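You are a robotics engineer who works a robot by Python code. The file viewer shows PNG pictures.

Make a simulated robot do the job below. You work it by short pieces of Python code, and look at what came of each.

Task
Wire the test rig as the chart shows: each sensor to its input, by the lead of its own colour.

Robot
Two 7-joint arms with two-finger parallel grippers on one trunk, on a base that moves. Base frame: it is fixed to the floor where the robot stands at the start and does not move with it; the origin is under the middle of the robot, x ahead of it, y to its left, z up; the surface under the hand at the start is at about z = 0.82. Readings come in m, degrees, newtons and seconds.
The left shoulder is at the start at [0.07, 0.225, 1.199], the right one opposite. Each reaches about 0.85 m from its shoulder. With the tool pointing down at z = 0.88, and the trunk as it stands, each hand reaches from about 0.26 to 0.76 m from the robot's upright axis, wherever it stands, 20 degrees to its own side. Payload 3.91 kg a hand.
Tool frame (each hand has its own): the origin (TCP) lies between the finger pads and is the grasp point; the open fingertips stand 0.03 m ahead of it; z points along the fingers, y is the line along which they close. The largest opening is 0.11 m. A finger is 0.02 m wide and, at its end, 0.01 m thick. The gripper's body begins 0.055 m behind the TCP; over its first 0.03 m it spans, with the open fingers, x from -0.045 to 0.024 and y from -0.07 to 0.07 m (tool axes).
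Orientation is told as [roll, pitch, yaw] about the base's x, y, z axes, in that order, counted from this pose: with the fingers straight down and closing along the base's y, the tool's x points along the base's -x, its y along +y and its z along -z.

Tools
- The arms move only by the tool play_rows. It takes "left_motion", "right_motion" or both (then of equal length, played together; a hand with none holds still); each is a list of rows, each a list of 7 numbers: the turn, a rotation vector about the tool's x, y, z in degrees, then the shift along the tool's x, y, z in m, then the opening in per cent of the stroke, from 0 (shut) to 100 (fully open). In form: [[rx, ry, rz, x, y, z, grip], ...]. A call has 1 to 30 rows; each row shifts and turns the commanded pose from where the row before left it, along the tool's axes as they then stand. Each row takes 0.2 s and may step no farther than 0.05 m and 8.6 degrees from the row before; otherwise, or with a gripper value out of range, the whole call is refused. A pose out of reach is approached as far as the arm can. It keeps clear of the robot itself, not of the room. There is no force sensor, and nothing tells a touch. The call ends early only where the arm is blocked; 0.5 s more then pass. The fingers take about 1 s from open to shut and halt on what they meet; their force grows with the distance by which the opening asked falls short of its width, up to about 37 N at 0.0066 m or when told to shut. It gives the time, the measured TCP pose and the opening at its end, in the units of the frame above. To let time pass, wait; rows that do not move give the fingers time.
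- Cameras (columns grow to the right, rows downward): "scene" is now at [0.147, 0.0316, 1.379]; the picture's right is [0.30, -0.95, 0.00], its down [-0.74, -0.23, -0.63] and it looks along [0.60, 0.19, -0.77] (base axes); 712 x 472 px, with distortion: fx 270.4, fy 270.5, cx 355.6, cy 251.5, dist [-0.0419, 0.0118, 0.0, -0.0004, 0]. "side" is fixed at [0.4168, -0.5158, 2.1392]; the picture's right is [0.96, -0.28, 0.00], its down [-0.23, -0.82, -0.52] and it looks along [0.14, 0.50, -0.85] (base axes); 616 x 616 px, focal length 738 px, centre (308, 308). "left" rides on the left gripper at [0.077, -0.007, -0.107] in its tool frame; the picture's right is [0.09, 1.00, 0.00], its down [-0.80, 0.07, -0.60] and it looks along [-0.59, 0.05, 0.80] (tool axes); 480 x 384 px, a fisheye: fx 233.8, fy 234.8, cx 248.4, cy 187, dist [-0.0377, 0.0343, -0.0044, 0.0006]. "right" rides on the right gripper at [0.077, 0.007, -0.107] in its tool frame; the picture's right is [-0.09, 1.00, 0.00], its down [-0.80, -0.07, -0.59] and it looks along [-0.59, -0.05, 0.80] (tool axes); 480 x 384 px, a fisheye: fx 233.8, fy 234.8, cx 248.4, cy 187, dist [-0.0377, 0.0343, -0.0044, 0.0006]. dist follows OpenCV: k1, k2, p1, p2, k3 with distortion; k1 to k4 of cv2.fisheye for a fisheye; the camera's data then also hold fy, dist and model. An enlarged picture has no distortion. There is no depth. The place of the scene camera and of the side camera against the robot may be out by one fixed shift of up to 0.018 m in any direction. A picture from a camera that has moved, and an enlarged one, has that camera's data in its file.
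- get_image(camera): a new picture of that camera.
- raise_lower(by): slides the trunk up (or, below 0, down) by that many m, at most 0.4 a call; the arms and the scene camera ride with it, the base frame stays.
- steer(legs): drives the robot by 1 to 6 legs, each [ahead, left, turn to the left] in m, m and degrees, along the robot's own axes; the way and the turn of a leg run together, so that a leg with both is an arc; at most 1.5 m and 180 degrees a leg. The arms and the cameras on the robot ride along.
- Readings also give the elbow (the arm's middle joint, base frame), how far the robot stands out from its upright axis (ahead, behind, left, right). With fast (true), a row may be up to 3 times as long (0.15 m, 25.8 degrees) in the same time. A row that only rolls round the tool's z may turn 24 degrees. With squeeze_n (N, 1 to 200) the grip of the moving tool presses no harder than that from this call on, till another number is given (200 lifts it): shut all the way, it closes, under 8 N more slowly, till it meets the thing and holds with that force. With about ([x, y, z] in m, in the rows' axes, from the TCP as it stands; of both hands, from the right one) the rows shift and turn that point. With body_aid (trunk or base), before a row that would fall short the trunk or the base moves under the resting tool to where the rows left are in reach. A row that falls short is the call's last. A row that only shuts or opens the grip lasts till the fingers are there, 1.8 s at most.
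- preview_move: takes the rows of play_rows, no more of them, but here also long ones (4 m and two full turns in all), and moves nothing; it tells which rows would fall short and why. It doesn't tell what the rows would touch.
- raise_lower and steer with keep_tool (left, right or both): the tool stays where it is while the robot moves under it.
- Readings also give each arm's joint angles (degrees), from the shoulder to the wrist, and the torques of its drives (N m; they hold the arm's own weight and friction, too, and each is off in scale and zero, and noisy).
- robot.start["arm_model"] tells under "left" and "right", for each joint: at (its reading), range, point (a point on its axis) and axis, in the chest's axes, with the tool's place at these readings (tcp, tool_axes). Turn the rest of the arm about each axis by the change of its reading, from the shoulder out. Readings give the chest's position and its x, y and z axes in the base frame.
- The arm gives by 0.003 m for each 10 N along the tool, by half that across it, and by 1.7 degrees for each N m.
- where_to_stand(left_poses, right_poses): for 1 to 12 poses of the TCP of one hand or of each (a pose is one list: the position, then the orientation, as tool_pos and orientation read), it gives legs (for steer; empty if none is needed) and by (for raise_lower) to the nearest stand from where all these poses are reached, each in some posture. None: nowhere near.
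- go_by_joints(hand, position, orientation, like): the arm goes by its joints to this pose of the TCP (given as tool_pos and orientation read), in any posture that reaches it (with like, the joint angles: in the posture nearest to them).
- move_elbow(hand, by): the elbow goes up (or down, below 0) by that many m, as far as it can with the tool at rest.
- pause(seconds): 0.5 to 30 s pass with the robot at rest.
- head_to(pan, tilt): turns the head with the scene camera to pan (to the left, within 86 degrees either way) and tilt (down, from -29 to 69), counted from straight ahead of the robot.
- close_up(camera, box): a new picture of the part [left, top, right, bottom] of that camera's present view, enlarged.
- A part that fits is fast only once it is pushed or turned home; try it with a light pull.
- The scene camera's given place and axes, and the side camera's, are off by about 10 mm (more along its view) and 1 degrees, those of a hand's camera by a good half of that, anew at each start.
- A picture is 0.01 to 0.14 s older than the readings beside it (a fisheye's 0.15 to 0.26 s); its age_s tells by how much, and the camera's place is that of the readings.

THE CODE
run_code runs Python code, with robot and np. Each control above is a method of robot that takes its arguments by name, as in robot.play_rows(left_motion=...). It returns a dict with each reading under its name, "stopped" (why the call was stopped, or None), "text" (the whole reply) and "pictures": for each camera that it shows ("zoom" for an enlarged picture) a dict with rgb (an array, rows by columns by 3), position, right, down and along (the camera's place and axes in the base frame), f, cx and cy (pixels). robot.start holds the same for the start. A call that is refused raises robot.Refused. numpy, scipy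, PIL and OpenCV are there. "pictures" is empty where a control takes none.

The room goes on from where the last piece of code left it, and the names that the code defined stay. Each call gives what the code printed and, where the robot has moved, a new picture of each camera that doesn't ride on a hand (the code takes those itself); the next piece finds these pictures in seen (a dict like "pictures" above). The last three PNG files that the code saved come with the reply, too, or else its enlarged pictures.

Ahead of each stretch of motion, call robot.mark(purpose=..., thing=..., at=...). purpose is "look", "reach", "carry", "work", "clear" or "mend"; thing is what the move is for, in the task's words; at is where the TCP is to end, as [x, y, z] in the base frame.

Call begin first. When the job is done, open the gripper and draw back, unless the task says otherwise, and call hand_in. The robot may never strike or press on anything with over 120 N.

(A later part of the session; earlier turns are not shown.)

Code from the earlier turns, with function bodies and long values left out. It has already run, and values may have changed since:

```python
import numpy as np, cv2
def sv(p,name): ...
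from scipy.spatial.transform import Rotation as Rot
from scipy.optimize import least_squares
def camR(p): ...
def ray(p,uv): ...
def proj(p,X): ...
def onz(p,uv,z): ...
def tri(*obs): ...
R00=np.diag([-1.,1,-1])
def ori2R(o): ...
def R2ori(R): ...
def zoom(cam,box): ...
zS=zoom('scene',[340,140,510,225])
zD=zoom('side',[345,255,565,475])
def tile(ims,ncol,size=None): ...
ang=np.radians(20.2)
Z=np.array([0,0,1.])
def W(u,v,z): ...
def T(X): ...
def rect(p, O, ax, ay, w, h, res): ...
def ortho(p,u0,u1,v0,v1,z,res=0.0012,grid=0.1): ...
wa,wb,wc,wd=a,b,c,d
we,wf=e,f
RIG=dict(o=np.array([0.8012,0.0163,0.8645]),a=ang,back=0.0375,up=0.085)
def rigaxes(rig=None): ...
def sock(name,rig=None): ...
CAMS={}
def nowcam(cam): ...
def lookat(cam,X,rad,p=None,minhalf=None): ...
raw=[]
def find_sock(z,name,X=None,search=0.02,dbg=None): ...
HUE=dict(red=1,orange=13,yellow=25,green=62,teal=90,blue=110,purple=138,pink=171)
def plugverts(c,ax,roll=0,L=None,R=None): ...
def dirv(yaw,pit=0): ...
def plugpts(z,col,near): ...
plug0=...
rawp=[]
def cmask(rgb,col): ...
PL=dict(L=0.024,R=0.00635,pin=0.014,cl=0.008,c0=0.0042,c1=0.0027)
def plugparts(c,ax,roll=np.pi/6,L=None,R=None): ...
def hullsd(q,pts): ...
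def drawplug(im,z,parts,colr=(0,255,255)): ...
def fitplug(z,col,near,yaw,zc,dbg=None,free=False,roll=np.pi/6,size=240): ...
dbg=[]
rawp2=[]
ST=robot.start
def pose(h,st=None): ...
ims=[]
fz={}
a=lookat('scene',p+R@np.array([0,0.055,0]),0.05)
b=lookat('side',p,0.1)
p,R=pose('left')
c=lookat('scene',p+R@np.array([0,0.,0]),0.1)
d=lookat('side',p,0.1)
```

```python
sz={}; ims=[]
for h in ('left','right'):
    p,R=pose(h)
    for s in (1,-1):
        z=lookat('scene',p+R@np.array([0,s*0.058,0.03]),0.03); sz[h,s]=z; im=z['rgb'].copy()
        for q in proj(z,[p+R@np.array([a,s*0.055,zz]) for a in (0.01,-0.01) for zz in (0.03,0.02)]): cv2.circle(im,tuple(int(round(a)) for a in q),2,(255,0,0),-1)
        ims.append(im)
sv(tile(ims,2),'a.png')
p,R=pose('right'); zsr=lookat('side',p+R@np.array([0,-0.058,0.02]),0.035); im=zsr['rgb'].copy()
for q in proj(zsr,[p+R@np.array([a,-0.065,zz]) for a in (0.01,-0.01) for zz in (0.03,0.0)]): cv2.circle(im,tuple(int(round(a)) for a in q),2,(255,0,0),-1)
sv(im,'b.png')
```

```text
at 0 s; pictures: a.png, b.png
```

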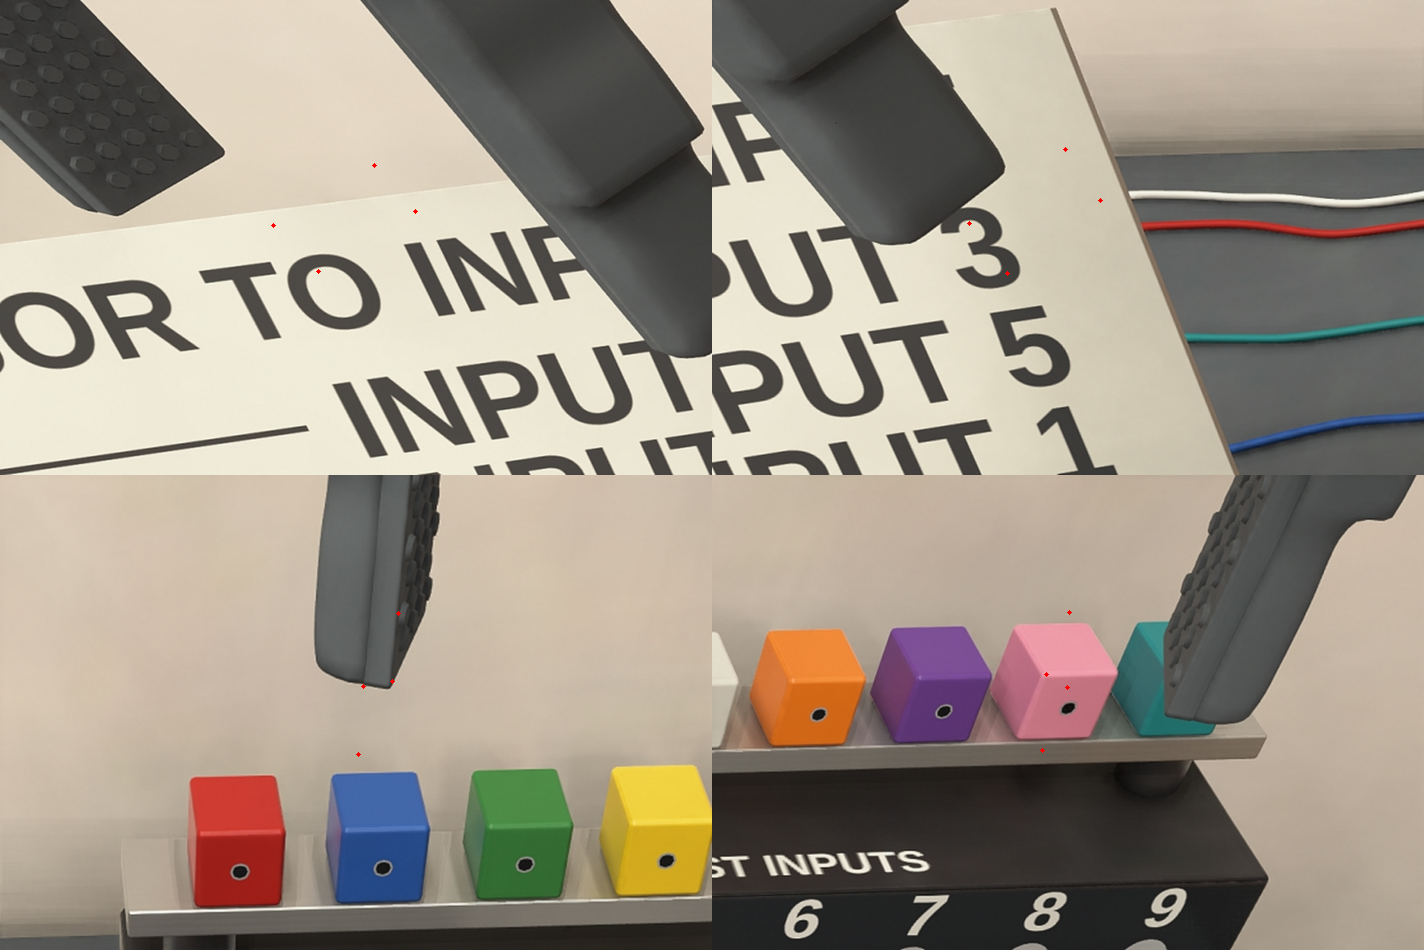

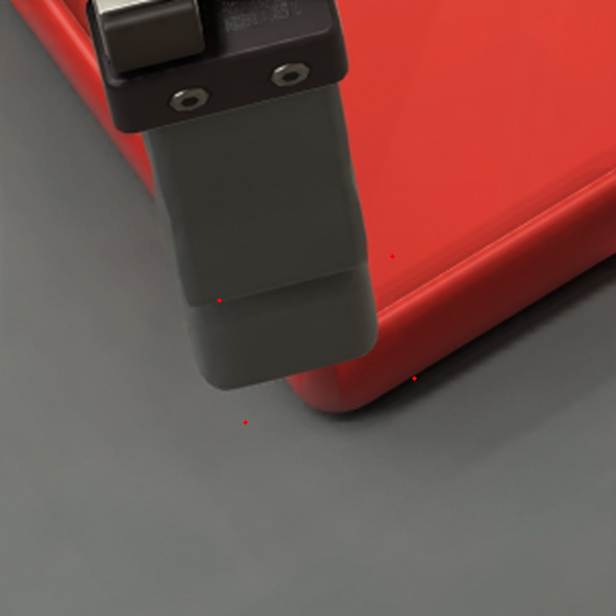

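```python
VIEWS=[]; OBS=[]   # view: dict(cam,pos,R,head)   obs: (view,key,dir_cam,sigma_rad)
def orthoR(R):
    u,_,vt=np.linalg.svd(R); return u@vt
def addview(cam,p,st=None):
    st=st or ST
    for i,v in enumerate(VIEWS):
        if v['cam']==cam and np.allclose(v['pos'],p['position'],atol=1e-9) and v['t']==st['t']: return i
    VIEWS.append(dict(cam=cam,pos=np.array(p['position']),R=orthoR(camR(p)),t=st['t'],st={k:v for k,v in st.items() if k not in('pictures','text','arm_model')})); return len(VIEWS)-1
def addobs(cam,z,key,uv,sig,st=None):
    i=addview(cam,z,st); d=VIEWS[i]['R']@ray(z,uv); OBS.append((i,key,d,sig))
for cam,nme,z,_,_ in raw:
    uv,sc=find_sock(z,nme,search=0.02 if cam=='right' else 0.008); addobs(cam,z,nme,uv,0.0004 if cam!='side' else 0.0002)
for cam,k,z,uv,e in rawp2: addobs(cam,z,'p:'+k,uv,0.0008 if cam!='side' else 0.0004)
FT={('left',1):[(261,95),(205,258)],('left',-1):[(231,97),(257,265)],('right',1):[(282,97),(250,273)],('right',-1):[(191,89),(251,263)]}
for (h,s),uvs in FT.items():
    for a,uv in zip((1,-1),uvs): addobs(h,fz[h,s],('f',h,s,a,0.11),uv,0.002)
for (h,s),uvs in {('left',1):[(118,216),(226,153)],('right',1):[(390,214),(430,118)],('right',-1):[(455,241),(454,162)]}.items():
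    for a,uv in zip((1,-1),uvs): addobs('scene',sz[h,s],('f',h,s,a,0.11),uv,0.002 if a==1 else 0.004)
NOMC={'left':(np.array([0.077,-0.007,-0.107]),orthoR(np.array([[0.0868,0.9962,0],[-0.8005,0.0698,-0.595],[-0.5928,0.0517,0.8037]]))),
      'right':(np.array([0.077,0.007,-0.107]),orthoR(np.array([[-0.0868,0.9962,0],[-0.8005,-0.0698,-0.595],[-0.5928,-0.0517,0.8037]])))}
PAR={'mr':{c:np.zeros(3) for c in('scene','side','left','right')},'mt':{c:np.zeros(3) for c in('scene','side','left','right')}}
def runBA(verbose=True,vsig=(0.0004,0.0005)):
    keys=sorted({o[1] for o in OBS if isinstance(o[1],str) and o[1][:2]=='p:'})
    cams=['scene','side','left','right']; nv=len(VIEWS)
    x0=[];sg=[];idx={}
    def add(n,v,s):
        idx[n]=slice(len(x0),len(x0)+len(v)); x0.extend(v); sg.extend(s if hasattr(s,'__len__') else [s]*len(v))
    for c in cams:
        add(('r',c),[0,0,0],np.radians(0.8 if c in('scene','side') else 0.5)); add(('t',c),[0,0,0],0.015 if c in('scene','side') else 0.004)
    add('shift',[0,0,0],0.01)
    add('rig',[0.80,0.016,0.86,ang,0.0375,0.085,0.045],[1,1,1,1,1,1,0.0002]); add('zp',[0.826],0.02)
    add('fin',[0,0.03,0.002,0.01],[0.001,0.001,0.002,0.0007])
    for k in keys: add(k,W(*PLUG0[k[2:]][:2],0)[:2],1)
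    for i in range(nv): add(('v',i),[0]*6,[vsig[0]*(VIEWS[i]['cam']!='side')+1e-6]*3+[vsig[1]*(VIEWS[i]['cam']!='side')+1e-6]*3)
    tk=sorted({(o[1][1],VIEWS[o[0]]['t']) for o in OBS if not isinstance(o[1],str) and VIEWS[o[0]]['cam']!=o[1][1]})
    for k in tk: add(('h',k),[0]*3,0.001)
    x0=np.array(x0,float); sg=np.array(sg,float); vi=np.array([o[0] for o in OBS]); D=np.array([o[2] for o in OBS]); S=np.array([o[3] for o in OBS])
    def parts(x):
        mr={c:Rot.from_rotvec(x[idx['r',c]]).as_matrix() for c in cams}
        Ps=np.zeros((nv,3)); Rs=np.zeros((nv,3,3))
        dv=x[idx['v',0].start:idx['v',nv-1].stop].reshape(nv,6); dR=Rot.from_rotvec(dv[:,3:]).as_matrix()
        for i,v in enumerate(VIEWS):
            Rs[i]=mr[v['cam']]@v['R']@dR[i]; Ps[i]=v['pos']+v['R'].T@x[idx['t',v['cam']]]+dv[i,:3]+(x[idx['shift']] if v['cam']=='scene' else 0)
        r=x[idx['rig']]; n=np.array([np.cos(r[3]),np.sin(r[3]),0]); l=np.array([-n[1],n[0],0]); f=x[idx['fin']]
        C=np.zeros((len(OBS),3)); cache={}
        for j,(i,k,d,s) in enumerate(OBS):
            if isinstance(k,str):
                if k not in cache:
                    cache[k]=np.r_[x[idx[k]],x[idx['zp']]] if k[:2]=='p:' else r[:3]+l*r[6]*(5-int(k[1]))+((n*r[4]+Z*r[5]) if k[0]=='S' else 0)
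                C[j]=Rs[i]@(cache[k]-Ps[i])
            else:
                _,h,s_,a,w=k; pt=np.array([f[0]+a*f[3],s_*(w/2+f[2]),f[1]])
                if VIEWS[i]['cam']==h: C[j]=mr[h]@(NOMC[h][1]@(pt-NOMC[h][0])-x[idx['t',h]])
                else:
                    p,R=pose(h,VIEWS[i]['st']); C[j]=Rs[i]@(p+R@pt+x[idx['h',(h,VIEWS[i]['t'])]]-Ps[i])
        return C
    def res(y):
        x=x0+y*np.minimum(sg,0.01); C=parts(x); C/=np.linalg.norm(C,axis=1)[:,None]
        return np.r_[((C-D)/S[:,None]).ravel(),(x-x0)/sg]
    o=least_squares(res,np.zeros(len(x0)),loss='soft_l1',f_scale=2,diff_step=None); x=x0+o.x*np.minimum(sg,0.01)
    sd=np.sqrt(np.diag(np.linalg.inv(o.jac.T@o.jac)))*np.minimum(sg,0.01)
    for c in cams: PAR['mr'][c]=x[idx['r',c]]; PAR['mt'][c]=x[idx['t',c]]
    PAR['shift']=x[idx['shift']]; PAR['fin']=x[idx['fin']]; PAR['zp']=x[idx['zp']][0]; r=x[idx['rig']]
    RIG.update(o=r[:3],a=r[3],back=r[4],up=r[5]); PAR['plugs']={k[2:]:np.r_[x[idx[k]],PAR['zp']] for k in keys}; PAR['dv']=[x[idx['v',i]] for i in range(nv)]
    e=np.linalg.norm(o.fun[:3*len(OBS)].reshape(-1,3),axis=1); PAR['e']=e
    if verbose:
        for c in cams: print(c,'rot',np.degrees(x[idx['r',c]]).round(2),'t',(x[idx['t',c]]*1000).round(1),'sd',np.degrees(sd[idx['r',c]]).round(2),(sd[idx['t',c]]*1000).round(1))
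        for k in ('shift','rig','zp','fin'): print(k,x[idx[k]],'sd',sd[idx[k]])
        print('rig uvz',T(r[:3]),np.degrees(r[3]),'rms',np.sqrt((e**2).mean()),'worst',[(VIEWS[OBS[j][0]]['cam'],OBS[j][1],round(e[j],1)) for j in np.argsort(-e)[:6]])
PLUG0=plug0
def fix(cam,p):
    q=dict(p); R=orthoR(camR(p)); q['position']=p['position']+R.T@PAR['mt'][cam]+(PAR['shift'] if cam=='scene' else 0)
    R2=Rot.from_rotvec(PAR['mr'][cam]).as_matrix()@R; q['right'],q['down'],q['along']=R2; q['raw']=p; return q
runBA()
for k,v in PAR['plugs'].items(): print(k,T(v))
```

```text
scene rot [ 0.95 -0.87  0.31] t [-4.8 -4.9 18.9] sd [0.11 0.09 0.09] [8.6 8.7 9.2]
side rot [ 0.3   0.03 -0.03] t [ 0.3 -2.4  8.4] sd [0.1  0.14 0.11] [3.8 2.6 3. ]
left rot [ 0.46  0.18 -0.13] t [-1.1  1.4  3.1] sd [0.13 0.1  0.09] [0.4 1.1 1.6]
right rot [-0.26 -0.4   0.44] t [-0.8  2.6  8.8] sd [0.12 0.1  0.09] [0.3 1.1 1.5]
shift [ 0.0054  0.0039 -0.0042] sd [0.0089 0.0086 0.0089]
rig [0.8007 0.0167 0.8523 0.365  0.04   0.0818 0.0449] sd [0.002  0.0009 0.0018 0.002  0.0003 0.0003 0.0001]
zp [0.8289] sd [0.0018]
fin [0.0006 0.0296 0.0018 0.0098] sd [0.001  0.001  0.0005 0.0001]
rig uvz [ 0.7572 -0.2608  0.8523] 20.912647570630508 rms 0.4713743194758572 worst [('scene', ('f', 'right', 1, -1, 0.11), np.float64(1.7)), ('side', 'p:greenR', np.float64(1.5)), ('left', 'p:greenR', np.float64(1.0)), ('left', 'p:purpleL', np.float64(1.0)), ('side', 'p:redR', np.float64(1.0)), ('left', 'p:tealR', np.float64(0.9))]
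blueR [0.748  0.2946 0.8289]
greenL [0.687  0.3173 0.8289]
greenR [ 0.691  -0.0871  0.8289]
orangeL [0.3407 0.145  0.8289]
orangeR [ 0.3524 -0.2597  0.8289]
pinkL [0.7236 0.183  0.8289]
pinkR [ 0.7281 -0.2217  0.8289]
purpleL [0.3852 0.04   0.8289]
purpleR [ 0.3902 -0.365   0.8289]
redR [0.8624 0.2407 0.8289]
tealR [0.7972 0.1639 0.8289]
whiteR [0.8794 0.3587 0.8289]
yellowL [0.8927 0.1033 0.8289]
at 0 s; pictures: none, as the robot has not moved
```

```python
ang=np.radians(20.9); U=np.array([np.cos(ang),np.sin(ang),0]); V=np.array([-np.sin(ang),np.cos(ang),0])
PLUG0={k:T(v) for k,v in PAR['plugs'].items()}
for k,v in PLUG0.items(): print(k,v)
Sf,Df,Rf,Lf=[fix(c,CAMS[c]) for c in('scene','side','right','left')]
ZT=0.823
wbf=fix('side',wb); waf=fix('scene',wa); wef=fix('side',we); wcf=fix('side',wc)
print('far right corner',T(onz(wbf,(1175-712,116),ZT)),'far left',T(onz(wef,(314,238),ZT)))
print('edge',T(onz(wcf,[(70,0),(615,548)],ZT)))
print('front',T(onz(Sf,[(0,398),(300,378),(588,358)],ZT)))
for z in (0,0.05,0.1): print('baseboard',z,T(onz(wbf,[(896-712,459),(1030-712,612)],z)),T(onz(wbf,[(867-712,495),(975-712,612)],z)))
print('outlet',[ (T(x[0]),x[1]) for x in [tri((waf,(345,117)),(fix('left',wd),(857-616,93)))]])
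print('chart top right',T(tri((Sf,(153,162)),(Df,(183,147)))[0]),'chart feet',T(onz(Sf,[(207,304),(212,240),(0,349)],ZT)),T(onz(Df,(27,172),ZT)))
print('tray',T(tri((Sf,(340,237)),(Df,(293,325)))[0]),T(tri((Sf,(339,289)),(Df,(236,364)))[0]),T(tri((Sf,(286,237)),(Df,(255,281)))[0]))
print('desk',T(tri((Sf,(539,225)),(Df,(475,534)))[0]))
zf=fix('scene',zS); zg=fix('side',zD)
for n,a,b in [('box top FL',(51,278),(31,113)),('box top FR',(677,259),(462,571)),('box bot FR',(639,329),(442,607)),('shelf FL',(45,199),(77,60)),('shelf FR',(674,184),(513,519)),('red top FL',(78,165),(97,66))]:
    X,e=tri((zf,a),(zg,b)); print(n,T(X),e)
print('rig',T(sock('I1')),T(sock('I9')),T(sock('S1')))
a=zoom('side',[420,290,540,410]); b=zoom('side',[130,440,280,590]); sv(tile([a,b],2),'a.png')
```

```text
blueR [0.7516 0.2854 0.8289]
greenL [0.6909 0.3089 0.8289]
greenR [ 0.6899 -0.0956  0.8289]
orangeL [0.3425 0.1408 0.8289]
orangeR [ 0.3492 -0.264   0.8289]
pinkL [0.7258 0.1742 0.8289]
pinkR [ 0.7254 -0.2306  0.8289]
purpleL [0.3856 0.0353 0.8289]
purpleR [ 0.3857 -0.3697  0.8289]
redR [0.8653 0.2301 0.8289]
tealR [0.7992 0.1541 0.8289]
whiteR [0.8837 0.3479 0.8289]
yellowL [0.8939 0.0924 0.8289]
far right corner [ 0.9169 -0.5098  0.823 ] far left [0.9178 0.784  0.823 ]
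edge [[ 0.9178  0.1928  0.823 ]
 [ 0.918  -0.108   0.823 ]]
front [[ 0.2978  0.6041  0.823 ]
 [ 0.3024  0.0692  0.823 ]
 [ 0.2988 -0.5044  0.823 ]]
baseboard 0 [[ 0.9574 -0.5046  0.    ]
 [ 0.9579 -0.6547  0.    ]] [[ 0.9183 -0.5113  0.    ]
 [ 0.9231 -0.6285  0.    ]]
baseboard 0.05 [[ 0.9398 -0.5074  0.05  ]
 [ 0.9404 -0.654   0.05  ]] [[ 0.9017 -0.514   0.05  ]
 [ 0.9064 -0.6285  0.05  ]]
baseboard 0.1 [[ 0.9223 -0.5103  0.1   ]
 [ 0.9228 -0.6533  0.1   ]] [[ 0.8851 -0.5166  0.1   ]
 [ 0.8897 -0.6284  0.1   ]]
outlet [(array([ 0.8018, -0.6647,  0.8972]), array([0.0212, 0.0212]))]
chart top right [0.6145 0.3128 1.0853] chart feet [[0.4674 0.2834 0.823 ]
 [0.6564 0.3208 0.823 ]
 [0.3882 0.6704 0.823 ]] [0.3829 0.6997 0.823 ]
tray [ 0.628  -0.0165  0.8464] [ 0.4924 -0.0087  0.8202] [0.6272 0.116  0.8524]
desk [ 0.626  -0.5396  0.8667]
box top FL [ 0.7562 -0.0557  0.8865] [0.0004 0.0004]
box top FR [ 0.7575 -0.4838  0.8873] [0.0015 0.0015]
box bot FR [ 0.7585 -0.4857  0.8227] [0.001 0.001]
shelf FL [ 0.7962 -0.0546  0.9191] [0.0014 0.0014]
shelf FR [ 0.793  -0.4818  0.9212] [0. 0.]
red top FL [ 0.7929 -0.077   0.9449] [0.0033 0.0033]
rig [ 0.7539 -0.0901  0.8523] [ 0.754  -0.4501  0.8523] [ 0.7939 -0.0901  0.9341]
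at 0 s; pictures: a.png
```

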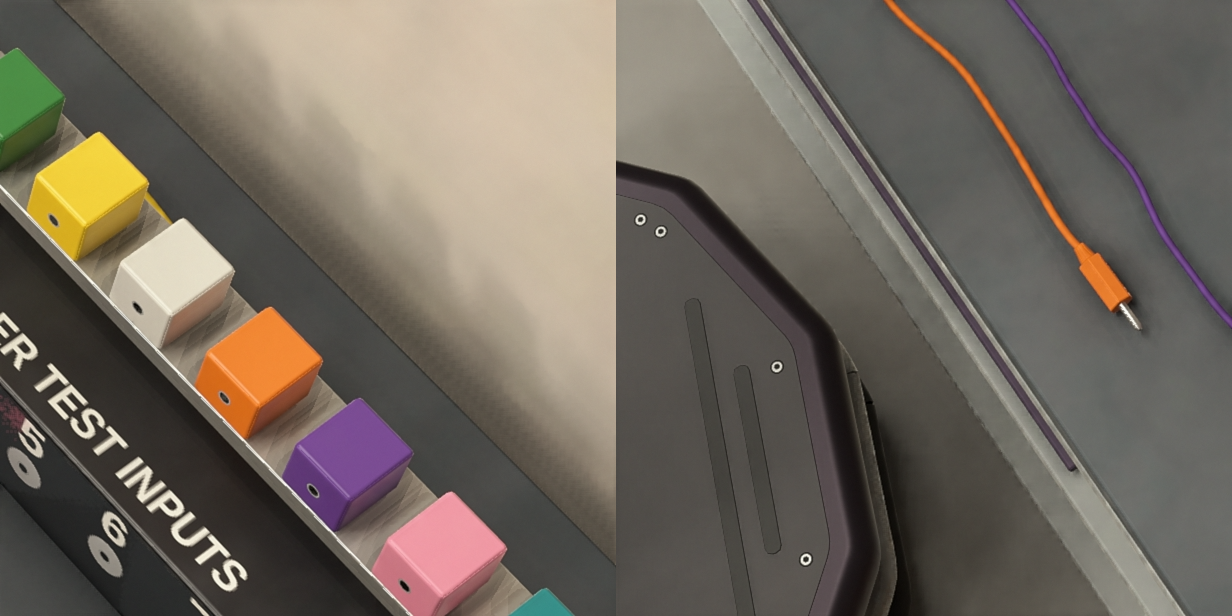

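```python
import time
AM=robot.start['arm_model']
def rodr(a,t):
    K=np.array([[0,-a[2],a[1]],[a[2],0,-a[0]],[-a[1],a[0],0]]); return np.eye(3)+np.sin(t)*K+(1-np.cos(t))*K@K
ARM={h:dict(at=np.radians(m['at']),lo=np.radians(np.array(m['range'])[:,0]),hi=np.radians(np.array(m['range'])[:,1]),P=np.array(m['point']),A=np.array(m['axis'])/np.linalg.norm(m['axis'],axis=1)[:,None],tcp=np.array(m['tcp']),R=orthoR(np.array(m['tool_axes']).T)) for h,m in AM.items()}
def fk(h,q):
    m=ARM[h]; R=np.eye(3); t=np.zeros(3); Ps=[];As=[]
    for i in range(7):
        Ps.append(R@m['P'][i]+t); As.append(R@m['A'][i]); r=rodr(m['A'][i],q[i]-m['at'][i]); t=t+R@(m['P'][i]-r@m['P'][i]); R=R@r
    return R@m['tcp']+t,R@m['R'],np.array(Ps),np.array(As)
def rv(R): return cv2.Rodrigues(R)[0][:,0]
def ik(h,p,R,q0,it=60,mg=np.radians(3),null=0.0):
    m=ARM[h]; q=np.array(q0,float); lo=m['lo']+mg; hi=m['hi']-mg
    for k in range(it):
        x,Rr,Ps,As=fk(h,q); e=np.r_[p-x,0.2*rv(R@Rr.T)]
        if np.linalg.norm(e)<2e-4 and (null==0 or k>it//2): break
        J=np.r_[np.cross(As,x-Ps).T,0.2*As.T]; w=np.ones(7)
        for _ in range(3):
            Jw=J*w; Ji=Jw.T@np.linalg.inv(Jw@Jw.T+1e-4*np.eye(6)); dq=Ji@e
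            if null and k<=it//2:
                s=(q-(lo+hi)/2)/((hi-lo)/2); dq=dq+w*((np.eye(7)-Ji@Jw)@(-null*s**5))
            bad=((q<=lo+1e-9)&(dq<0))|((q>=hi-1e-9)&(dq>0))
            if not (bad&(w>0)).any(): break
            w[bad]=0
        dq*=min(1,0.3/(np.abs(dq).max()+1e-12)); q=np.clip(q+dq,lo,hi)
    return q,np.linalg.norm(e)
def chest(stand):   # u,v,heading rel. table (deg),shoulder height
    return W(stand[0],stand[1],stand[3]),Rot.from_euler('z',np.radians(stand[2])+ang).as_matrix()
def toolR(yaw,tilt,roll=0):
    # yaw: plug direction in the table frame; tilt: fingers lean toward it; roll about the plug axis
    return (Rot.from_euler('z',np.radians(yaw)+ang)*Rot.from_euler('x',roll,degrees=True)*Rot.from_euler('y',-tilt,degrees=True)).as_matrix()@R00
def plugpose(c,yaw,tilt,roll=0):
    R=toolR(yaw,tilt,roll); return np.array(c)-R[:,2]*0.028,R
rng=np.random.default_rng(0)
def bestik(h,stand,p,R,n=6,seeds=()):
    c,Rc=chest(stand); pl=Rc.T@(p-c); Rl=Rc.T@R; m=ARM[h]; out=[]
    for k in range(n+len(seeds)):
        q0=seeds[k] if k<len(seeds) else m['lo']+(m['hi']-m['lo'])*rng.uniform(0.15,0.85,7)
        q,e=ik(h,pl,Rl,q0,it=70,null=0.5)
        mar=np.degrees(np.minimum(q-m['lo'],m['hi']-q)).min()
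        out.append((e>1e-3,e if e>1e-3 else -mar,q,c+Rc@fk(h,q)[2][3]))
    out.sort(key=lambda a:a[:2]); return out[0]
for h in ('left','right'):
    for q in ([0,0,0,0,0,0,0],[0,0,0,90,0,0,0],[90,0,0,0,0,0,0],[0,90,0,0,0,0,0],[0,0,0,90,0,60,0]):
        x,R,Ps,As=fk(h,np.radians(q)); print(h,q,x,'elbow',Ps[3],'wrist',Ps[5],'x',R[:,0].round(2),'z',R[:,2].round(2))
r=robot.preview_move(right_motion=[[0,0,0,0,0,0.2,100],[0,0,60,0,0.1,0.05,100]]); print(r)
```

```text
left [0, 0, 0, 0, 0, 0, 0] [ 0.0692  0.2245 -0.8492] elbow [ 0.0875  0.2234 -0.2991] wrist [ 0.0686  0.2241 -0.6592] x [-1. -0. -0.] z [ 0.  0. -1.]
left [0, 0, 0, 90, 0, 0, 0] [ 0.6376  0.2235 -0.3175] elbow [ 0.0875  0.2234 -0.2991] wrist [ 0.4476  0.2234 -0.318 ] x [ 0.  0. -1.] z [1. 0. 0.]
left [90, 0, 0, 0, 0, 0, 0] [0.9166 0.2229 0.0034] elbow [0.3666 0.2228 0.0218] wrist [0.7266 0.2228 0.0029] x [ 0.  0. -1.] z [1. 0. 0.]
left [0, 90, 0, 0, 0, 0, 0] [0.0667 1.0728 0.0025] elbow [0.0866 0.5228 0.0014] wrist [0.0667 0.8828 0.0021] x [-1. -0. -0.] z [-0.  1.  0.]
left [0, 0, 0, 90, 0, 60, 0] [ 0.5421  0.2232 -0.1532] elbow [ 0.0875  0.2234 -0.2991] wrist [ 0.4476  0.2234 -0.318 ] x [ 0.87  0.   -0.5 ] z [ 0.5  -0.    0.87]
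right [0, 0, 0, 0, 0, 0, 0] [ 0.0689 -0.2256 -0.85  ] elbow [ 0.0874 -0.2266 -0.3   ] wrist [ 0.0684 -0.2259 -0.66  ] x [-1. -0. -0.] z [ 0.  0. -1.]
right [0, 0, 0, 90, 0, 0, 0] [ 0.6375 -0.2267 -0.3185] elbow [ 0.0874 -0.2266 -0.3   ] wrist [ 0.4475 -0.2266 -0.319 ] x [ 0.  0. -1.] z [ 1. -0.  0.]
right [90, 0, 0, 0, 0, 0, 0] [ 0.9166 -0.2272  0.0023] elbow [ 0.3665 -0.2272  0.0208] wrist [ 0.7266 -0.2271  0.0018] x [ 0.  0. -1.] z [1. 0. 0.]
right [0, 90, 0, 0, 0, 0, 0] [ 0.0666 -1.0772 -0.0016] elbow [ 0.0866 -0.5272 -0.0006] wrist [ 0.0666 -0.8872 -0.0014] x [-1. -0. -0.] z [ 0. -1. -0.]
right [0, 0, 0, 90, 0, 60, 0] [ 0.542  -0.227  -0.1542] elbow [ 0.0874 -0.2266 -0.3   ] wrist [ 0.4475 -0.2266 -0.319 ] x [ 0.87  0.   -0.5 ] z [ 0.5  -0.    0.87]
{'stopped': None, 'text': 'right hand would fall short: row 2 (row 2: joint 5, 7 at its end (1 is at the shoulder); short by 0.113 m and 60.0 degrees; another posture of the arm reaches the last pose; with body_aid the robot looks for a place from which the rows are in reach)', 'right hand would fall short': 'row 2 (row 2: joint 5, 7 at its end (1 is at the shoulder); short by 0.113 m and 60.0 degrees; another posture of the arm reaches the last pose; with body_aid the robot looks for a place from which the rows are in reach)', 'pictures': {}}
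at 0 s; pictures: scene, side
```

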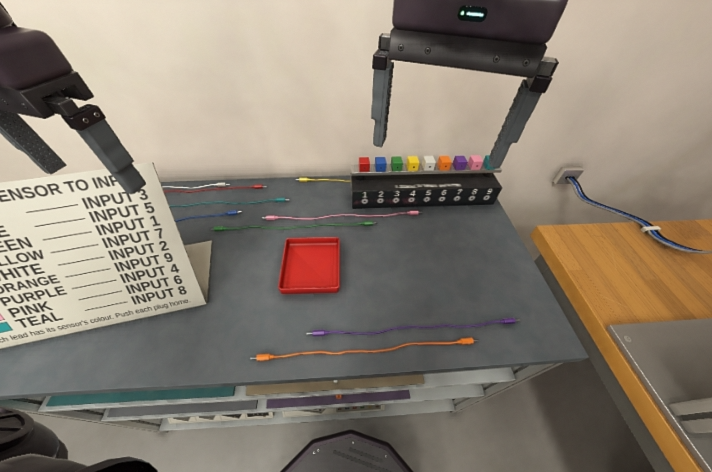

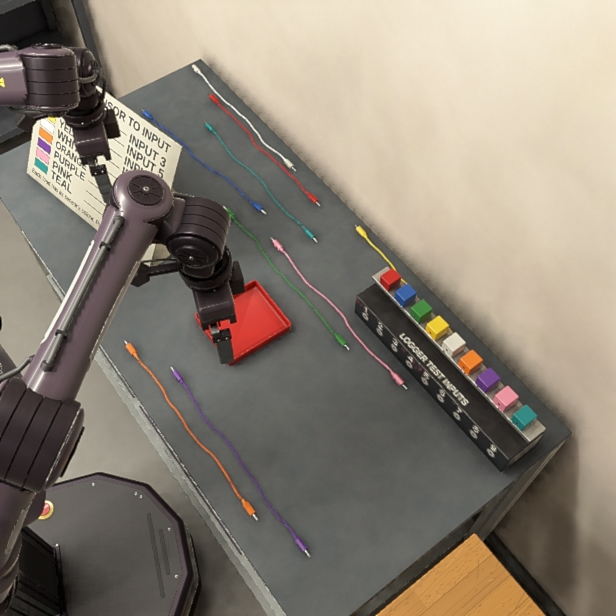

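```python
ZP=PAR['zp']
def poses_list():
    L={}
    for k in ('I1','I9','S1','S9'):
        L[k]=plugpose(sock(k)-U*0.012,0,30)
    for k,(y,t,r) in dict(orangeR=(-90,30,0),orangeL=(90,30,0),purpleR=(-90,30,0),purpleL=(90,30,0),pinkR=(-90,30,0),greenR=(-90,30,0),greenL=(90,30,0),tealR=(-90,30,0),blueR=(-82,30,0),redR=(-90,10,10),whiteR=(-90,0,22),yellowL=(88,0,-27)).items():
        L[k]=plugpose(W(*PLUG0[k]),y,t,r)
    L['rakeW']=plugpose(W(0.905,0.35,0.83),20,40,0); L['rakeY']=plugpose(W(0.91,0.09,0.83),0,35,0)
    L['t1']=plugpose(W(0.37,-0.38,ZP),170,30); L['t2']=plugpose(W(0.38,-0.08,ZP),150,30); L['t3']=plugpose(W(0.72,0.2,ZP),90,30)
    return L
PLs=poses_list()
print('check lean', T(PLs['whiteR'][1][:,2]),T(PLs['yellowL'][1][:,2]))
seedR=[np.radians(s) for s in ([40,30,-40,70,-40,-70,0],[60,10,0,40,0,-90,90],[60,10,0,40,0,-90,-90],[40,40,40,70,40,-70,0])]
def natik(h,stand,p,R,seeds=seedR):
    c,Rc=chest(stand); pl=Rc.T@(p-c); Rl=Rc.T@R; m=ARM[h]; out=[]; hi=m['hi'].copy(); m['hi'][5]=0.1
    try:
        for q0 in seeds:
            q,e=ik(h,pl,Rl,q0,it=70,null=0.3)
            mar=np.degrees(np.minimum(q-m['lo'],hi-q)).min()
            out.append((e>1e-3,e if e>1e-3 else -mar,q,c+Rc@fk(h,q)[2][3]))
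    finally: m['hi'][:]=hi
    out.sort(key=lambda a:a[:2]); return out[0]
for stand in [(0,0,0,1.15),(0,0.05,25,1.15),(0,0.15,45,1.12),(0,0.25,50,1.12)]:
    print(stand)
    for k,(p,R) in PLs.items():
        b,e,q,el=natik('right',stand,p,R); print('  ',k,'FAIL %.3f'%e if b else 'ok %.0f'%-e,np.degrees(q).round(0),T(el).round(2))
```

```text
check lean [ 0.3746  0.     -0.9272] [ 0.4537 -0.0158 -0.891 ]
(0, 0, 0, 1.15)
   I1 ok 25 [ 54.   2. -23.  55. -38. -72.  57.] [ 0.32 -0.23  0.99]
   I9 ok 40 [ 54.  22.  14.  42. -37. -68.  13.] [ 0.3  -0.34  1.01]
   S1 ok 21 [ 68.  -2. -19.  39. -37. -74.  52.] [ 0.35 -0.21  1.06]
   S9 ok 29 [ 70.  15.  18.  31.   2. -74. -25.] [ 0.34 -0.31  1.07]
   orangeR FAIL 0.055 [ -12.   43.  -23.  137.   14. -112.  110.] [ 0.04 -0.42  0.92]
   orangeL ok 7 [  -0.  -16.  -46.  111.   43. -104.  -85.] [ 0.08 -0.13  0.87]
   purpleR FAIL 0.027 [ -11.   24.    4.  128.  -13. -112.  102.] [ 0.03 -0.35  0.88]
   purpleL ok 3 [  -3.  -17.  -25.  117.   28. -112.  -92.] [ 0.07 -0.13  0.87]
   pinkR FAIL 0.016 [ 68.  -2. -33.  22.  -1. -93. 105.] [ 0.35 -0.2   1.05]
   greenR FAIL 0.021 [ 77. -20. -34.   5.  -5. -90. 119.] [ 0.34 -0.12  1.1 ]
   greenL FAIL 0.136 [ 71. -20.  -5.   5. -50. -36. -21.] [ 0.34 -0.12  1.08]
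   tealR FAIL 0.194 [ 66. -20. -29.  26. -29. -82. 148.] [ 0.33 -0.12  1.05]
   blueR FAIL 0.227 [ 55. -20. -47.  43.  -9. -75. 134.] [ 0.3  -0.11  1.  ]
   redR FAIL 0.258 [ 76. -20. -10.  11. -28. -72. 156.] [ 0.34 -0.12  1.1 ]
   whiteR FAIL 0.299 [ 64. -20. -21.  22. -18. -58. 152.] [ 0.33 -0.12  1.05]
   yellowL FAIL 0.137 [ 65. -17. -24.  22.   1. -56. -60.] [ 0.33 -0.13  1.05]
   rakeW FAIL 0.236 [ 71. -20. -72.  17. -18. -21.  76.] [ 0.33 -0.11  1.07]
   rakeY FAIL 0.131 [ 64. -16. -29.  22.   1. -49.  31.] [ 0.33 -0.13  1.04]
   t1 FAIL 0.084 [ 106.   71. -123.  107.  -81.    3.  -46.] [ 0.18 -0.5   1.17]
   t2 FAIL 0.103 [  -8.  -20.   -6.  118.    5. -112. -147.] [ 0.05 -0.12  0.87]
   t3 FAIL 0.073 [ 73. -20.   4.   5. -35. -51. -38.] [ 0.34 -0.13  1.09]
(0, 0.05, 25, 1.15)
   I1 ok 27 [ 27.  11.  10.  89.  37. -88. -25.] [ 0.32 -0.12  0.9 ]
   I9 ok 35 [ 34.  38.  61.  57. -41. -80.  -3.] [ 0.36 -0.25  0.97]
   S1 ok 20 [ 39.  16.   8.  82.  28. -95. -16.] [ 0.37 -0.12  0.94]
   S9 ok 34 [ 48.  48.  48.  45. -43. -81.   4.] [ 0.39 -0.27  1.03]
   orangeR FAIL 0.032 [ -46.   23.   24.  141.   12. -112.   99.] [ 0.04 -0.32  0.95]
   orangeL ok 7 [ -14.    0.  -27.  137.   50. -107.  -87.] [ 0.1  -0.14  0.85]
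   purpleR ok 6 [ -34.    9.   47.  135.    0. -109.   78.] [ 0.05 -0.25  0.9 ]
   purpleL FAIL 0.013 [ -19.  -20.    4.  141.   29. -112. -103.] [ 0.05 -0.07  0.88]
   pinkR ok 7 [  38.   34.  -11.   63.   12. -108.   88.] [ 0.38 -0.21  0.97]
   greenR FAIL 0.020 [  37.   26.  -18.   71.    9. -112.  103.] [ 0.37 -0.16  0.95]
   greenL ok 16 [ 64.  -7.  17.  25. -36. -73. -33.] [0.4  0.02 1.04]
   tealR FAIL 0.083 [ 70.  -3. -29.  22.  10. -96. 113.] [0.41 0.01 1.07]
   blueR FAIL 0.103 [ 72. -13. -32.  19. -10. -94. 133.] [0.38 0.06 1.08]
   redR FAIL 0.107 [ 78.  -5. -17.   5.   0. -72. 123.] [0.41 0.03 1.11]
   whiteR FAIL 0.131 [  76.    2.  -62.   22.  -34.  -37. -169.] [0.42 0.   1.09]
   yellowL FAIL 0.024 [ 67.   8. -10.  22.  -0. -62. -64.] [ 0.43 -0.04  1.05]
   rakeW FAIL 0.098 [ 65.  -6. -20.  22.   0. -43.  22.] [0.39 0.02 1.04]
   rakeY FAIL 0.017 [ 66.   9. -13.  22.  -0. -53.  27.] [ 0.43 -0.05  1.05]
   t1 FAIL 0.120 [ -16.   -4.   62.  122.   -5. -112.  153.] [ 0.09 -0.16  0.86]
   t2 FAIL 0.055 [ -7.  80.  -4. 129. -81.   3.   4.] [ 0.29 -0.39  1.09]
   t3 ok 23 [ 59.   0.  28.  34. -52. -82. -30.] [ 0.4  -0.03  1.01]
(0, 0.15, 45, 1.12)
   I1 ok 18 [ 17.  18.  57. 101.  22. -97. -36.] [0.35 0.03 0.86]
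   I9 ok 26 [  7.  69. 108.  28.   0. -77. -56.] [ 0.41 -0.16  1.03]
   S1 ok 12 [  25.   31.   52.   93.   16. -103.  -28.] [0.41 0.   0.9 ]
   S9 FAIL 0.011 [ -6.  90. 119.   5.   7. -69. -57.] [ 0.41 -0.18  1.14]
   orangeR ok 3 [ -49.  -11.   67.  141.   43. -105.   37.] [ 0.03 -0.09  0.92]
   orangeL FAIL 0.094 [ -27.  -14.   15.  141.   70. -112. -132.] [0.08 0.01 0.85]
   purpleR ok 14 [ -23.    1.   95.  121.    9. -101.   36.] [ 0.14 -0.06  0.84]
   purpleL FAIL 0.101 [ -21.  -20.   41.  141.   56. -112. -140.] [0.08 0.04 0.85]
   pinkR ok 9 [   0.   46.   45.   74.    3. -106.   79.] [ 0.38 -0.11  0.92]
   greenR FAIL 0.026 [   1.   34.   39.   94.  -13. -112.  102.] [ 0.35 -0.07  0.88]
   greenL ok 7 [  41.   -5.   43.   84.   -2. -108.  -78.] [0.35 0.19 0.91]
   tealR ok 9 [  65.   27.  -27.   24.   36. -106.   81.] [0.48 0.13 1.02]
   blueR ok 8 [  68.   15.  -30.   24.   28. -107.   93.] [0.45 0.18 1.02]
   redR FAIL 0.004 [ 81.  25. -10.   5.   0. -78. 113.] [0.49 0.14 1.1 ]
   whiteR FAIL 0.017 [ 79.  18.  -9.   5.  -0. -65. 121.] [0.47 0.17 1.09]
   yellowL ok 36 [ 40.  35.  24.  56. -22. -79. -59.] [0.45 0.03 0.95]
   rakeW ok 36 [ 57.  15.  12.  38.  10. -56.  -5.] [0.44 0.16 0.98]
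   rakeY ok 47 [ 35.  39.  20.  58. -30. -68.  42.] [0.45 0.   0.94]
   t1 FAIL 0.100 [ -23.   13.  100.   97.   -4. -112.  134.] [ 0.19 -0.11  0.86]
   t2 FAIL 0.134 [ -27.  -20.   57.  141.   27. -112.  169.] [0.06 0.01 0.86]
   t3 FAIL 0.004 [ 44.  68. -29.  68. -81.   3.  36.] [ 0.47 -0.09  1.04]
(0, 0.25, 50, 1.12)
   I1 ok 18 [ 19.  28.  80.  92.  15. -97. -49.] [0.39 0.12 0.88]
   I9 FAIL 0.067 [-25.  72. 144.  20.  13. -66. -72.] [ 0.41 -0.07  1.05]
   S1 ok 13 [  23.   40.   72.   84.   13. -102.  -41.] [0.44 0.09 0.92]
   S9 FAIL 0.084 [-29.  77. 144.  21.   7. -72. -62.] [ 0.42 -0.07  1.08]
   orangeR ok 15 [ -25.   -5.  101.  123.   29. -100.   16.] [0.13 0.06 0.85]
   orangeL FAIL 0.117 [  59.  -20.  142.  141.  -44. -112. -132.] [0.3  0.4  0.96]
   purpleR ok 21 [-24.  14. 110.  99.  21. -94.  13.] [0.21 0.   0.86]
   purpleL FAIL 0.119 [  32.  -18.  115.  141.   -8. -112. -142.] [0.25 0.32 0.87]
   pinkR ok 21 [ -4.  54.  54.  55.  45. -94.  31.] [ 0.41 -0.01  0.95]
   greenR ok 8 [   5.  109.  -41.   76.  -76.    1. -148.] [ 0.44 -0.02  1.21]
   greenL FAIL 0.002 [ 10.  73.   3.  81. -81.   3.  41.] [ 0.46 -0.    1.04]
   tealR ok 3 [  36.   43.    6.   56.    0. -112.  104.] [0.47 0.13 0.96]
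   blueR FAIL 0.028 [  37.   35.   -7.   65.   11. -112.  101.] [0.45 0.17 0.94]
   redR ok 24 [ 57.  35.   5.  35.  40. -91.  68.] [0.49 0.21 1.  ]
   whiteR ok 36 [ 59.  24.  14.  38.  40. -76.  72.] [0.47 0.26 0.99]
   yellowL ok 36 [ 29.  42.  47.  58. -29. -79. -66.] [0.45 0.11 0.94]
   rakeW ok 52 [ 37.  35.  17.  58. -32. -60.  33.] [0.46 0.16 0.94]
   rakeY ok 46 [ 24.  43.  46.  60. -33. -69.  28.] [0.44 0.09 0.93]
   t1 ok 3 [ -53.   63.  103.    6.   66. -112.   65.] [ 0.36 -0.1   1.05]
   t2 FAIL 0.138 [ -13.  -20.   91.  135.   10. -112.  158.] [0.11 0.16 0.84]
   t3 FAIL 0.023 [-22.  72.  37.  77. -81.   3.  29.] [ 0.43 -0.04  1.04]
at 0 s; pictures: none, as the robot has not moved
```

```python
for h in ('right','left'):
    x,R,Ps,As=fk(h,np.zeros(7)); print(h,x,R.round(3).tolist()); print(np.c_[Ps,As])
def rots(ax,t):
    c,s=np.cos(t),np.sin(t); M=np.zeros(np.shape(t)+(3,3)); i,j,k=[(1,2,0),(2,0,1),(0,1,2)][ax]
    M[...,k,k]=1; M[...,i,i]=c; M[...,j,j]=c; M[...,i,j]=-s; M[...,j,i]=s; return M
```

```text
right [ 0.0689 -0.2256 -0.85  ] [[-1.0, -0.0, 0.003], [-0.0, 1.0, 0.002], [-0.003, 0.002, -1.0]]
[[ 0.0666 -0.1572  0.0001  0.     -1.     -0.0019]
 [ 0.0666 -0.2272 -0.0001 -1.     -0.     -0.0028]
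 [ 0.0668 -0.227  -0.09    0.0029  0.002  -1.    ]
 [ 0.0874 -0.2266 -0.3    -0.0001 -1.     -0.0021]
 [ 0.0682 -0.226  -0.585  -1.     -0.     -0.0028]
 [ 0.0684 -0.2259 -0.66    0.0001 -1.     -0.002 ]
 [ 0.0686 -0.2258 -0.715   0.0029  0.002  -1.    ]]
left [ 0.0692  0.2245 -0.8492] [[-1.0, -0.0, 0.003], [-0.0, 1.0, 0.002], [-0.003, 0.002, -1.0]]
[[ 0.0666  0.1528  0.0007  0.     -1.     -0.0019]
 [ 0.0666  0.2228  0.0008  1.      0.0001  0.0029]
 [ 0.0669  0.223  -0.0892 -0.0029 -0.0018  1.    ]
 [ 0.0875  0.2234 -0.2991 -0.     -1.     -0.0019]
 [ 0.0684  0.224  -0.5842  1.      0.      0.0029]
 [ 0.0686  0.2241 -0.6592 -0.     -1.     -0.002 ]
 [ 0.0688  0.2242 -0.7142 -0.0028 -0.002   1.    ]]
at 0 s; pictures: none, as the robot has not moved
```

```python
RT=Rot.from_rotvec([0.0019,-0.0028,0]).as_matrix()
def manifold(h,pl,Rl,step=3):
    sg=-1 if h=='right' else 1; m=ARM[h]
    sh=np.array([0.0666,-0.2272 if h=='right' else 0.2228,0.0]); R=RT.T@Rl@R00; w=RT.T@(pl-sh)+R[:,2]*0.19   # q6 point from shoulder
    s7=R.T@(-w)
    g7=np.radians(np.arange(-171,172,step)); g6=np.radians(np.arange(-115,116,2.5))
    def ev(q6,q7):
        s6=rots(2,sg*q7)@s7; s5=(rots(1,-q6)@s6[...,None])[...,0]-np.array([0,0,0.075]); d2=(s5**2).sum(-1)
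        # shoulder from q5 point: e=(0.02,0,0.285), elbow->shoulder = Ry(q4)(-0.02,0,0.3)
        l1=np.hypot(.02,.285); l2=np.hypot(.02,.3); c=(d2-l1*l1-l2*l2)/(2*l1*l2)
        q4=np.arccos(np.clip(c,-1,1))+np.arctan2(.02,.285)+np.arctan2(.02,.3)
        a=0.02-0.02*np.cos(q4)+0.3*np.sin(q4); return s5[...,0]-a,q4,s5,c
    Q6,Q7=np.meshgrid(g6,g7); f,_,_,c=ev(Q6,Q7)
    i,j=np.nonzero((f[:,:-1]*f[:,1:]<0))
    if len(i)==0: return np.zeros((0,7)),np.zeros((0,3))
    q7=g7[i]; q6=g6[j]+(g6[1]-g6[0])*f[i,j]/(f[i,j]-f[i,j+1]); f,q4,s5,c=ev(q6,q7)
    r5=np.arctan2(s5[:,1],s5[:,2]); q5=sg*r5
    R3=R@rots(2,-sg*q7)@rots(1,q6)@rots(0,-r5)@rots(1,q4)
    E=Rot.from_matrix(R3).as_euler('YXZ'); out=[]
    for alt in (0,1):
        e=E if alt==0 else np.c_[E[:,0]+np.pi,np.pi-E[:,1],E[:,2]+np.pi]
        e=(e+np.pi)%(2*np.pi)-np.pi; out.append(np.c_[-e[:,0],sg*e[:,1],sg*e[:,2],q4,q5,q6,q7])
    Q=np.concatenate(out); el=np.tile(sh+(R3@np.array([0.02,0,-0.3]))@RT.T,(2,1)); ok=np.tile(np.abs(c)<1,2)&(Q>m['lo']).all(1)&(Q<m['hi']).all(1)
    return Q[ok],el[ok]
for h in ('right','left'):
    q=ARM[h]['at'].copy(); q[4]*=0.9; x,R,Ps,_=fk(h,q); Q,el=manifold(h,x,R); print(h,len(Q),np.degrees(q).round(0)); 
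    k=np.argmin(np.abs(Q-q).sum(1)); print(np.degrees(Q[k]).round(0),el[k],Ps[3],np.linalg.norm(fk(h,Q[k])[0]-x))
def feas(h,stand,p,R,fam=None,elmin=0.93):
    c,Rc=chest(stand); Q,el=manifold(h,Rc.T@(p-c),Rc.T@R); m=ARM[h]
    if len(Q)==0: return -9,None,None
    el=T(el@Rc.T+c); mar=np.degrees(np.minimum(Q-m['lo'],m['hi']-Q)); mar[:,3]=np.minimum(mar[:,3],np.degrees(Q[:,3])-15); mar=mar.min(1)
    mar[(el[:,0]>0.2)&(el[:,2]<elmin)]=-5
    if fam=='down': mar[Q[:,5]>0]=-5
    if fam=='up': mar[Q[:,5]<0]=-5
    k=mar.argmax(); return mar[k],np.degrees(Q[k]).round(0),el[k].round(2)
def plist(t):
    L={}
    for k in ('I1','I5','I9','S1','S9'): L[k]=plugpose(sock(k)-U*0.012,0,t)
    for k,(y,tt,r) in dict(orangeR=(-90,t,0),purpleR=(-90,t,0),pinkR=(-90,t,0),greenR=(-90,t,0),greenL=(90,t,0),tealR=(-90,t,0),blueR=(-82,t,0),redR=(-90,0,15),whiteR=(-90,0,22),yellowL=(88,0,-27)).items():
        L[k]=plugpose(W(*PLUG0[k]),y,tt,r)
    L['t1']=plugpose(W(0.38,-0.36,ZP),165,t); L['t2']=plugpose(W(0.41,-0.05,ZP),150,t); L['t3']=plugpose(W(0.78,0.24,ZP),90,t)
    return L
for t in (0,15):
  L=plist(t); print('tilt',t,' '.join('%7s'%k for k in L))
  for stand in [(0,0,25,1.2),(0,0,40,1.2),(0,0.08,45,1.2),(0,0.08,45,1.28),(0,0.25,45,1.2),(0,0.1,60,1.2),(0,0.25,60,1.2)]:
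    for fam in ('down','up'):
        print(stand,fam,' '.join('%4.0f'%feas('right',stand,*pr,fam)[0] for pr in L.values()))
```

```text
right 16 [ 150.   -5. -118.   73.  -75.   66.  156.]
[ 150.   -5. -118.   73.  -75.   66.  156.] [ 0.2223 -0.1836  0.2535] [ 0.2227 -0.1836  0.2532] 8.275868877502418e-05
left 2 [ 17. 144.   1. 115. -75.  56. 110.]
[ 16. 140.   4. 114. -82.  54. 108.] [0.0209 0.4131 0.2283] [0.0141 0.3967 0.2404] 0.0007394815835840413
tilt 0      I1      I5      I9      S1      S9 orangeR purpleR   pinkR  greenR  greenL   tealR   blueR    redR  whiteR yellowL      t1      t2      t3
(0, 0, 25, 1.2) down   18   18    2   14   -9    5   20   15    9   -9   -9   -9   -9   -9   -9   19   18   -9
(0, 0, 25, 1.2) up   15   15   -5   -5   -9   -5   20   19   18   -9   -9   -9   -9   -9   -9   17    7   -9
(0, 0, 40, 1.2) down    6    8   18    2   -9    3   20    9    4   -9   -9   -9   -9   -9   -9   19    8   -9
(0, 0, 40, 1.2) up   22   23   -5   18   -9   -5   21   23   24   -9   -9   -9   -9   -9   -9   18   -5   -9
(0, 0.08, 45, 1.2) down    5   15   -9    0   -9   15   11   10    4   21   22   14   -9   -9   29    8    4   11
(0, 0.08, 45, 1.2) up   24   25   -9   22   -9   13   32   30   34   12   -5   -5   -9   -9   19   31   -5   -5
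(0, 0.08, 45, 1.28) down   18   26   -9   10   -9   24   28   28   16   24   -9   -9   -9   -9    9   31   14   -9
(0, 0.08, 45, 1.28) up   23   15   -9   20   -9   -5   40   18   25   -5   -9   -9   -9   -9   -5   41   -5   -9
(0, 0.25, 45, 1.2) down   13   -9   -9   11   -9    4    8   10    8    6   21   12   28   10   35    7   16   19
(0, 0.25, 45, 1.2) up   26   -9   -9   22   -9   30   11   -1   34   19   13   20   12   -5   26   15   14   16
(0, 0.1, 60, 1.2) down    4   18   -9   -5   -9   21   -5   13    3    8   18   16   28   -9   43    8    4   20
(0, 0.1, 60, 1.2) up   37   34   -9   31   -9   24   11   38   35   17   19   19   13   -9   25   14   -5   15
(0, 0.25, 60, 1.2) down   15   -9   -9   12   -9    3   11   -9    9    5   15    8   34   35   42   13   21   10
(0, 0.25, 60, 1.2) up   39   -9   -9   31   -9   13   16   -9   36   26   22   24   28   24   38   16   20   23
tilt 15      I1      I5      I9      S1      S9 orangeR purpleR   pinkR  greenR  greenL   tealR   blueR    redR  whiteR yellowL      t1      t2      t3
(0, 0, 25, 1.2) down   23   23   31   17   25    3   15   15    7   -9   -9   -9   -9   -9   -9   -5   -5   -9
(0, 0, 25, 1.2) up   23   27   22   20    3   -5   -5   25   13   -9   -9   -9   -9   -9   -9   28   16   -9
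(0, 0, 40, 1.2) down   21   20   31   10   24   -9   15    9    3   17   -9   -9   -9   -9   -9   -5   -5   -9
(0, 0, 40, 1.2) up   25   40   41   29   32   -9   -5   29   22    1   -9   -9   -9   -9   -9   29   15   -9
(0, 0.08, 45, 1.2) down   25   20   15    9   -9    8   27   13    4   23   -0   -9   -9   -9   29   -5   -5   26
(0, 0.08, 45, 1.2) up   34   42   15   31   -9   -5   -5   31   31   29   -5   -9   -9   -9   19   39   13   10
(0, 0.08, 45, 1.28) down   33   35   -9   21   -9   19   34   29   16   32   -9   -9   -9   -9    9    6   23    4
(0, 0.08, 45, 1.28) up   22   49   -9   28   -9   -5   -5   27   29   27   -9   -9   -9   -9   -5   39   22   -5
(0, 0.25, 45, 1.2) down   19   20   -9   13   -9   35   26   28   12    9   19   12   28   10   35    2   -5   19
(0, 0.25, 45, 1.2) up   41   20   -9   36   -9   26   35   16   33   26   15   23   12   -5   26   16   27   24
(0, 0.1, 60, 1.2) down   22   23   -9    9   -9   17   34   15    7   12   17   15   28   -9   43   -5   -5   20
(0, 0.1, 60, 1.2) up   31   31   -9   30   -9   -5   13   37   35   26   16   13   13   -9   25   17   14   27
(0, 0.25, 60, 1.2) down   20   -9   -9   13   -9   27   21   23   14    6   14    7   34   35   42   14   -5   10
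(0, 0.25, 60, 1.2) up   30   -9   -9   30   -9    0   27   23   39   42   26   28   28   24   38    3   31   29
at 0 s; pictures: none, as the robot has not moved
```

```python
import itertools
def feas(h,stand,p,R,fam=None,elmin=0.93,q7s=0):
    c,Rc=chest(stand); Q,el=manifold(h,Rc.T@(p-c),Rc.T@R,step=4); m=ARM[h]
    if len(Q)==0: return -9,None,None
    el=T(el@Rc.T+c); mar=np.degrees(np.minimum(Q-m['lo'],m['hi']-Q)); mar[:,3]=np.minimum(mar[:,3],np.degrees(Q[:,3])-15); mar=mar.min(1)
    mar[(el[:,0]>0.2)&(el[:,2]<elmin)]=-5
    if fam=='down': mar[Q[:,5]>0]=-5
    if fam=='up': mar[Q[:,5]<0]=-5
    if q7s: mar[Q[:,6]*q7s<0]=-5
    k=mar.argmax(); return mar[k],np.degrees(Q[k]).round(0),el[k].round(2)
def search(name,mk,fam,tilts,vs,hs,zs,q7s=0,top=5):
    out=[]
    for t in tilts:
        L=mk(t)
        for v,h,z in itertools.product(vs,hs,zs):
            ms=[]
            for pr in L:
                ms.append(feas('right',(0,v,h,z),*pr,fam,q7s=q7s)[0])
                if ms[-1]<0: break
            out.append((min(ms) if len(ms)==len(L) else -9,t,v,h,z,np.round(ms)))
    out.sort(key=lambda a:-a[0]); print(name,fam)
    for t in tilts:
        for o in [o for o in out if o[1]==t][:top]: print('  ',o[1:])
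ins=lambda k,t: plugpose(sock(k)-U*0.012,0,t)
pk=lambda k,y,t,r=0: plugpose(W(*PLUG0[k]),y,t,r)
tl=lambda u,v,y,t: plugpose(W(u,v,ZP),y,t)
t0=time.time()
mk2=lambda t:[ins('S9',t),ins('S2',t),tl(0.39,-0.33,160,t),tl(0.42,-0.04,148,t)]
search('ph2',mk2,'down',(10,20),(-0.2,-0.1,0),(0,15,30),(1.2,1.28,1.35),top=3)
search('ph2',mk2,'up',(10,20,30),(-0.2,-0.1,0),(0,15,30,45),(1.12,1.2,1.28),q7s=1,top=3)
mk1=lambda t:[ins('I9',t),ins('I1',t),pk('orangeR',-90,t),pk('purpleR',-90,t),pk('pinkR',-90,t),pk('greenR',-90,t)]
search('A',mk1,'down',(10,20),(-0.05,0.02,0.08),(15,30,45),(1.2,1.26,1.32),top=3)
mk1=lambda t:[ins('I9',t),ins('I1',t),pk('orangeL',90,t),pk('purpleL',90,t),pk('pinkL',90,t),pk('yellowL',88,0,-27)]
search('A-L',mk1,'up',(10,20,30),(-0.05,0.02,0.08),(30,45,60),(1.12,1.2,1.26),q7s=1,top=3)
print(time.time()-t0)
```

```text
ph2 down
   (10, -0.1, 30, 1.28, array([27., 27., 25., 24.]))
   (10, -0.1, 30, 1.35, array([24., 32., 35., 29.]))
   (10, -0.2, 30, 1.28, array([26., 27., 18., 15.]))
   (20, -0.1, 30, 1.35, array([39., 42., 19., 23.]))
   (20, -0.2, 30, 1.35, array([42., 33., 21., 17.]))
   (20, 0, 30, 1.35, array([19., 42., 11., 26.]))
ph2 up
   (10, -0.1, 30, 1.2, array([13., 14., 14., 22.]))
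   (10, -0.1, 45, 1.2, array([36., 17., 12., 17.]))
   (10, 0, 45, 1.2, array([24., 27., 16., 11.]))
   (20, 0, 45, 1.28, array([33., 28., 24., 27.]))
   (20, 0, 30, 1.2, array([20., 21., 28., 20.]))
   (20, -0.1, 45, 1.2, array([36., 22., 20., 21.]))
   (30, 0, 45, 1.2, array([37., 23., 38., 24.]))
   (30, 0, 15, 1.12, array([23., 24., 21., 23.]))
   (30, 0, 30, 1.12, array([36., 20., 32., 25.]))
A down
   (10, -0.05, 30, 1.32, array([24., 37., 19., 26., 30., 29.]))
   (10, -0.05, 45, 1.32, array([29., 34., 14., 25., 31., 23.]))
   (10, -0.05, 15, 1.26, array([19., 25., 13., 19., 19., 23.]))
   (20, 0.02, 30, 1.32, array([21., 46., 21., 31., 30., 28.]))
   (20, -0.05, 30, 1.32, array([38., 46., 19., 26., 29., 25.]))
   (20, 0.02, 45, 1.32, array([22., 43., 18., 30., 33., 21.]))
A-L up
   (10, -0.05, 45, 1.12, array([35., 23., 14.,  2., 18.,  3.]))
   (10, 0.08, 30, 1.12, array([ 2., 14.,  5.,  1., 17., -5.]))
   (10, -0.05, 30, 1.12, array([24., 14., 25., 15., -5.]))
   (20, -0.05, 30, 1.12, array([36., 20., 16.,  9.,  4., -9.]))
   (20, -0.05, 30, 1.2, array([27., 12., -5.]))
   (20, -0.05, 30, 1.26, array([37., 13., -5.]))
   (30, -0.05, 30, 1.12, array([42.,  3., -5.]))
   (30, -0.05, 30, 1.2, array([48., -5.]))
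   (30, -0.05, 30, 1.26, array([52., -5.]))
5.091938495635986
at 0 s; pictures: none, as the robot has not moved
```

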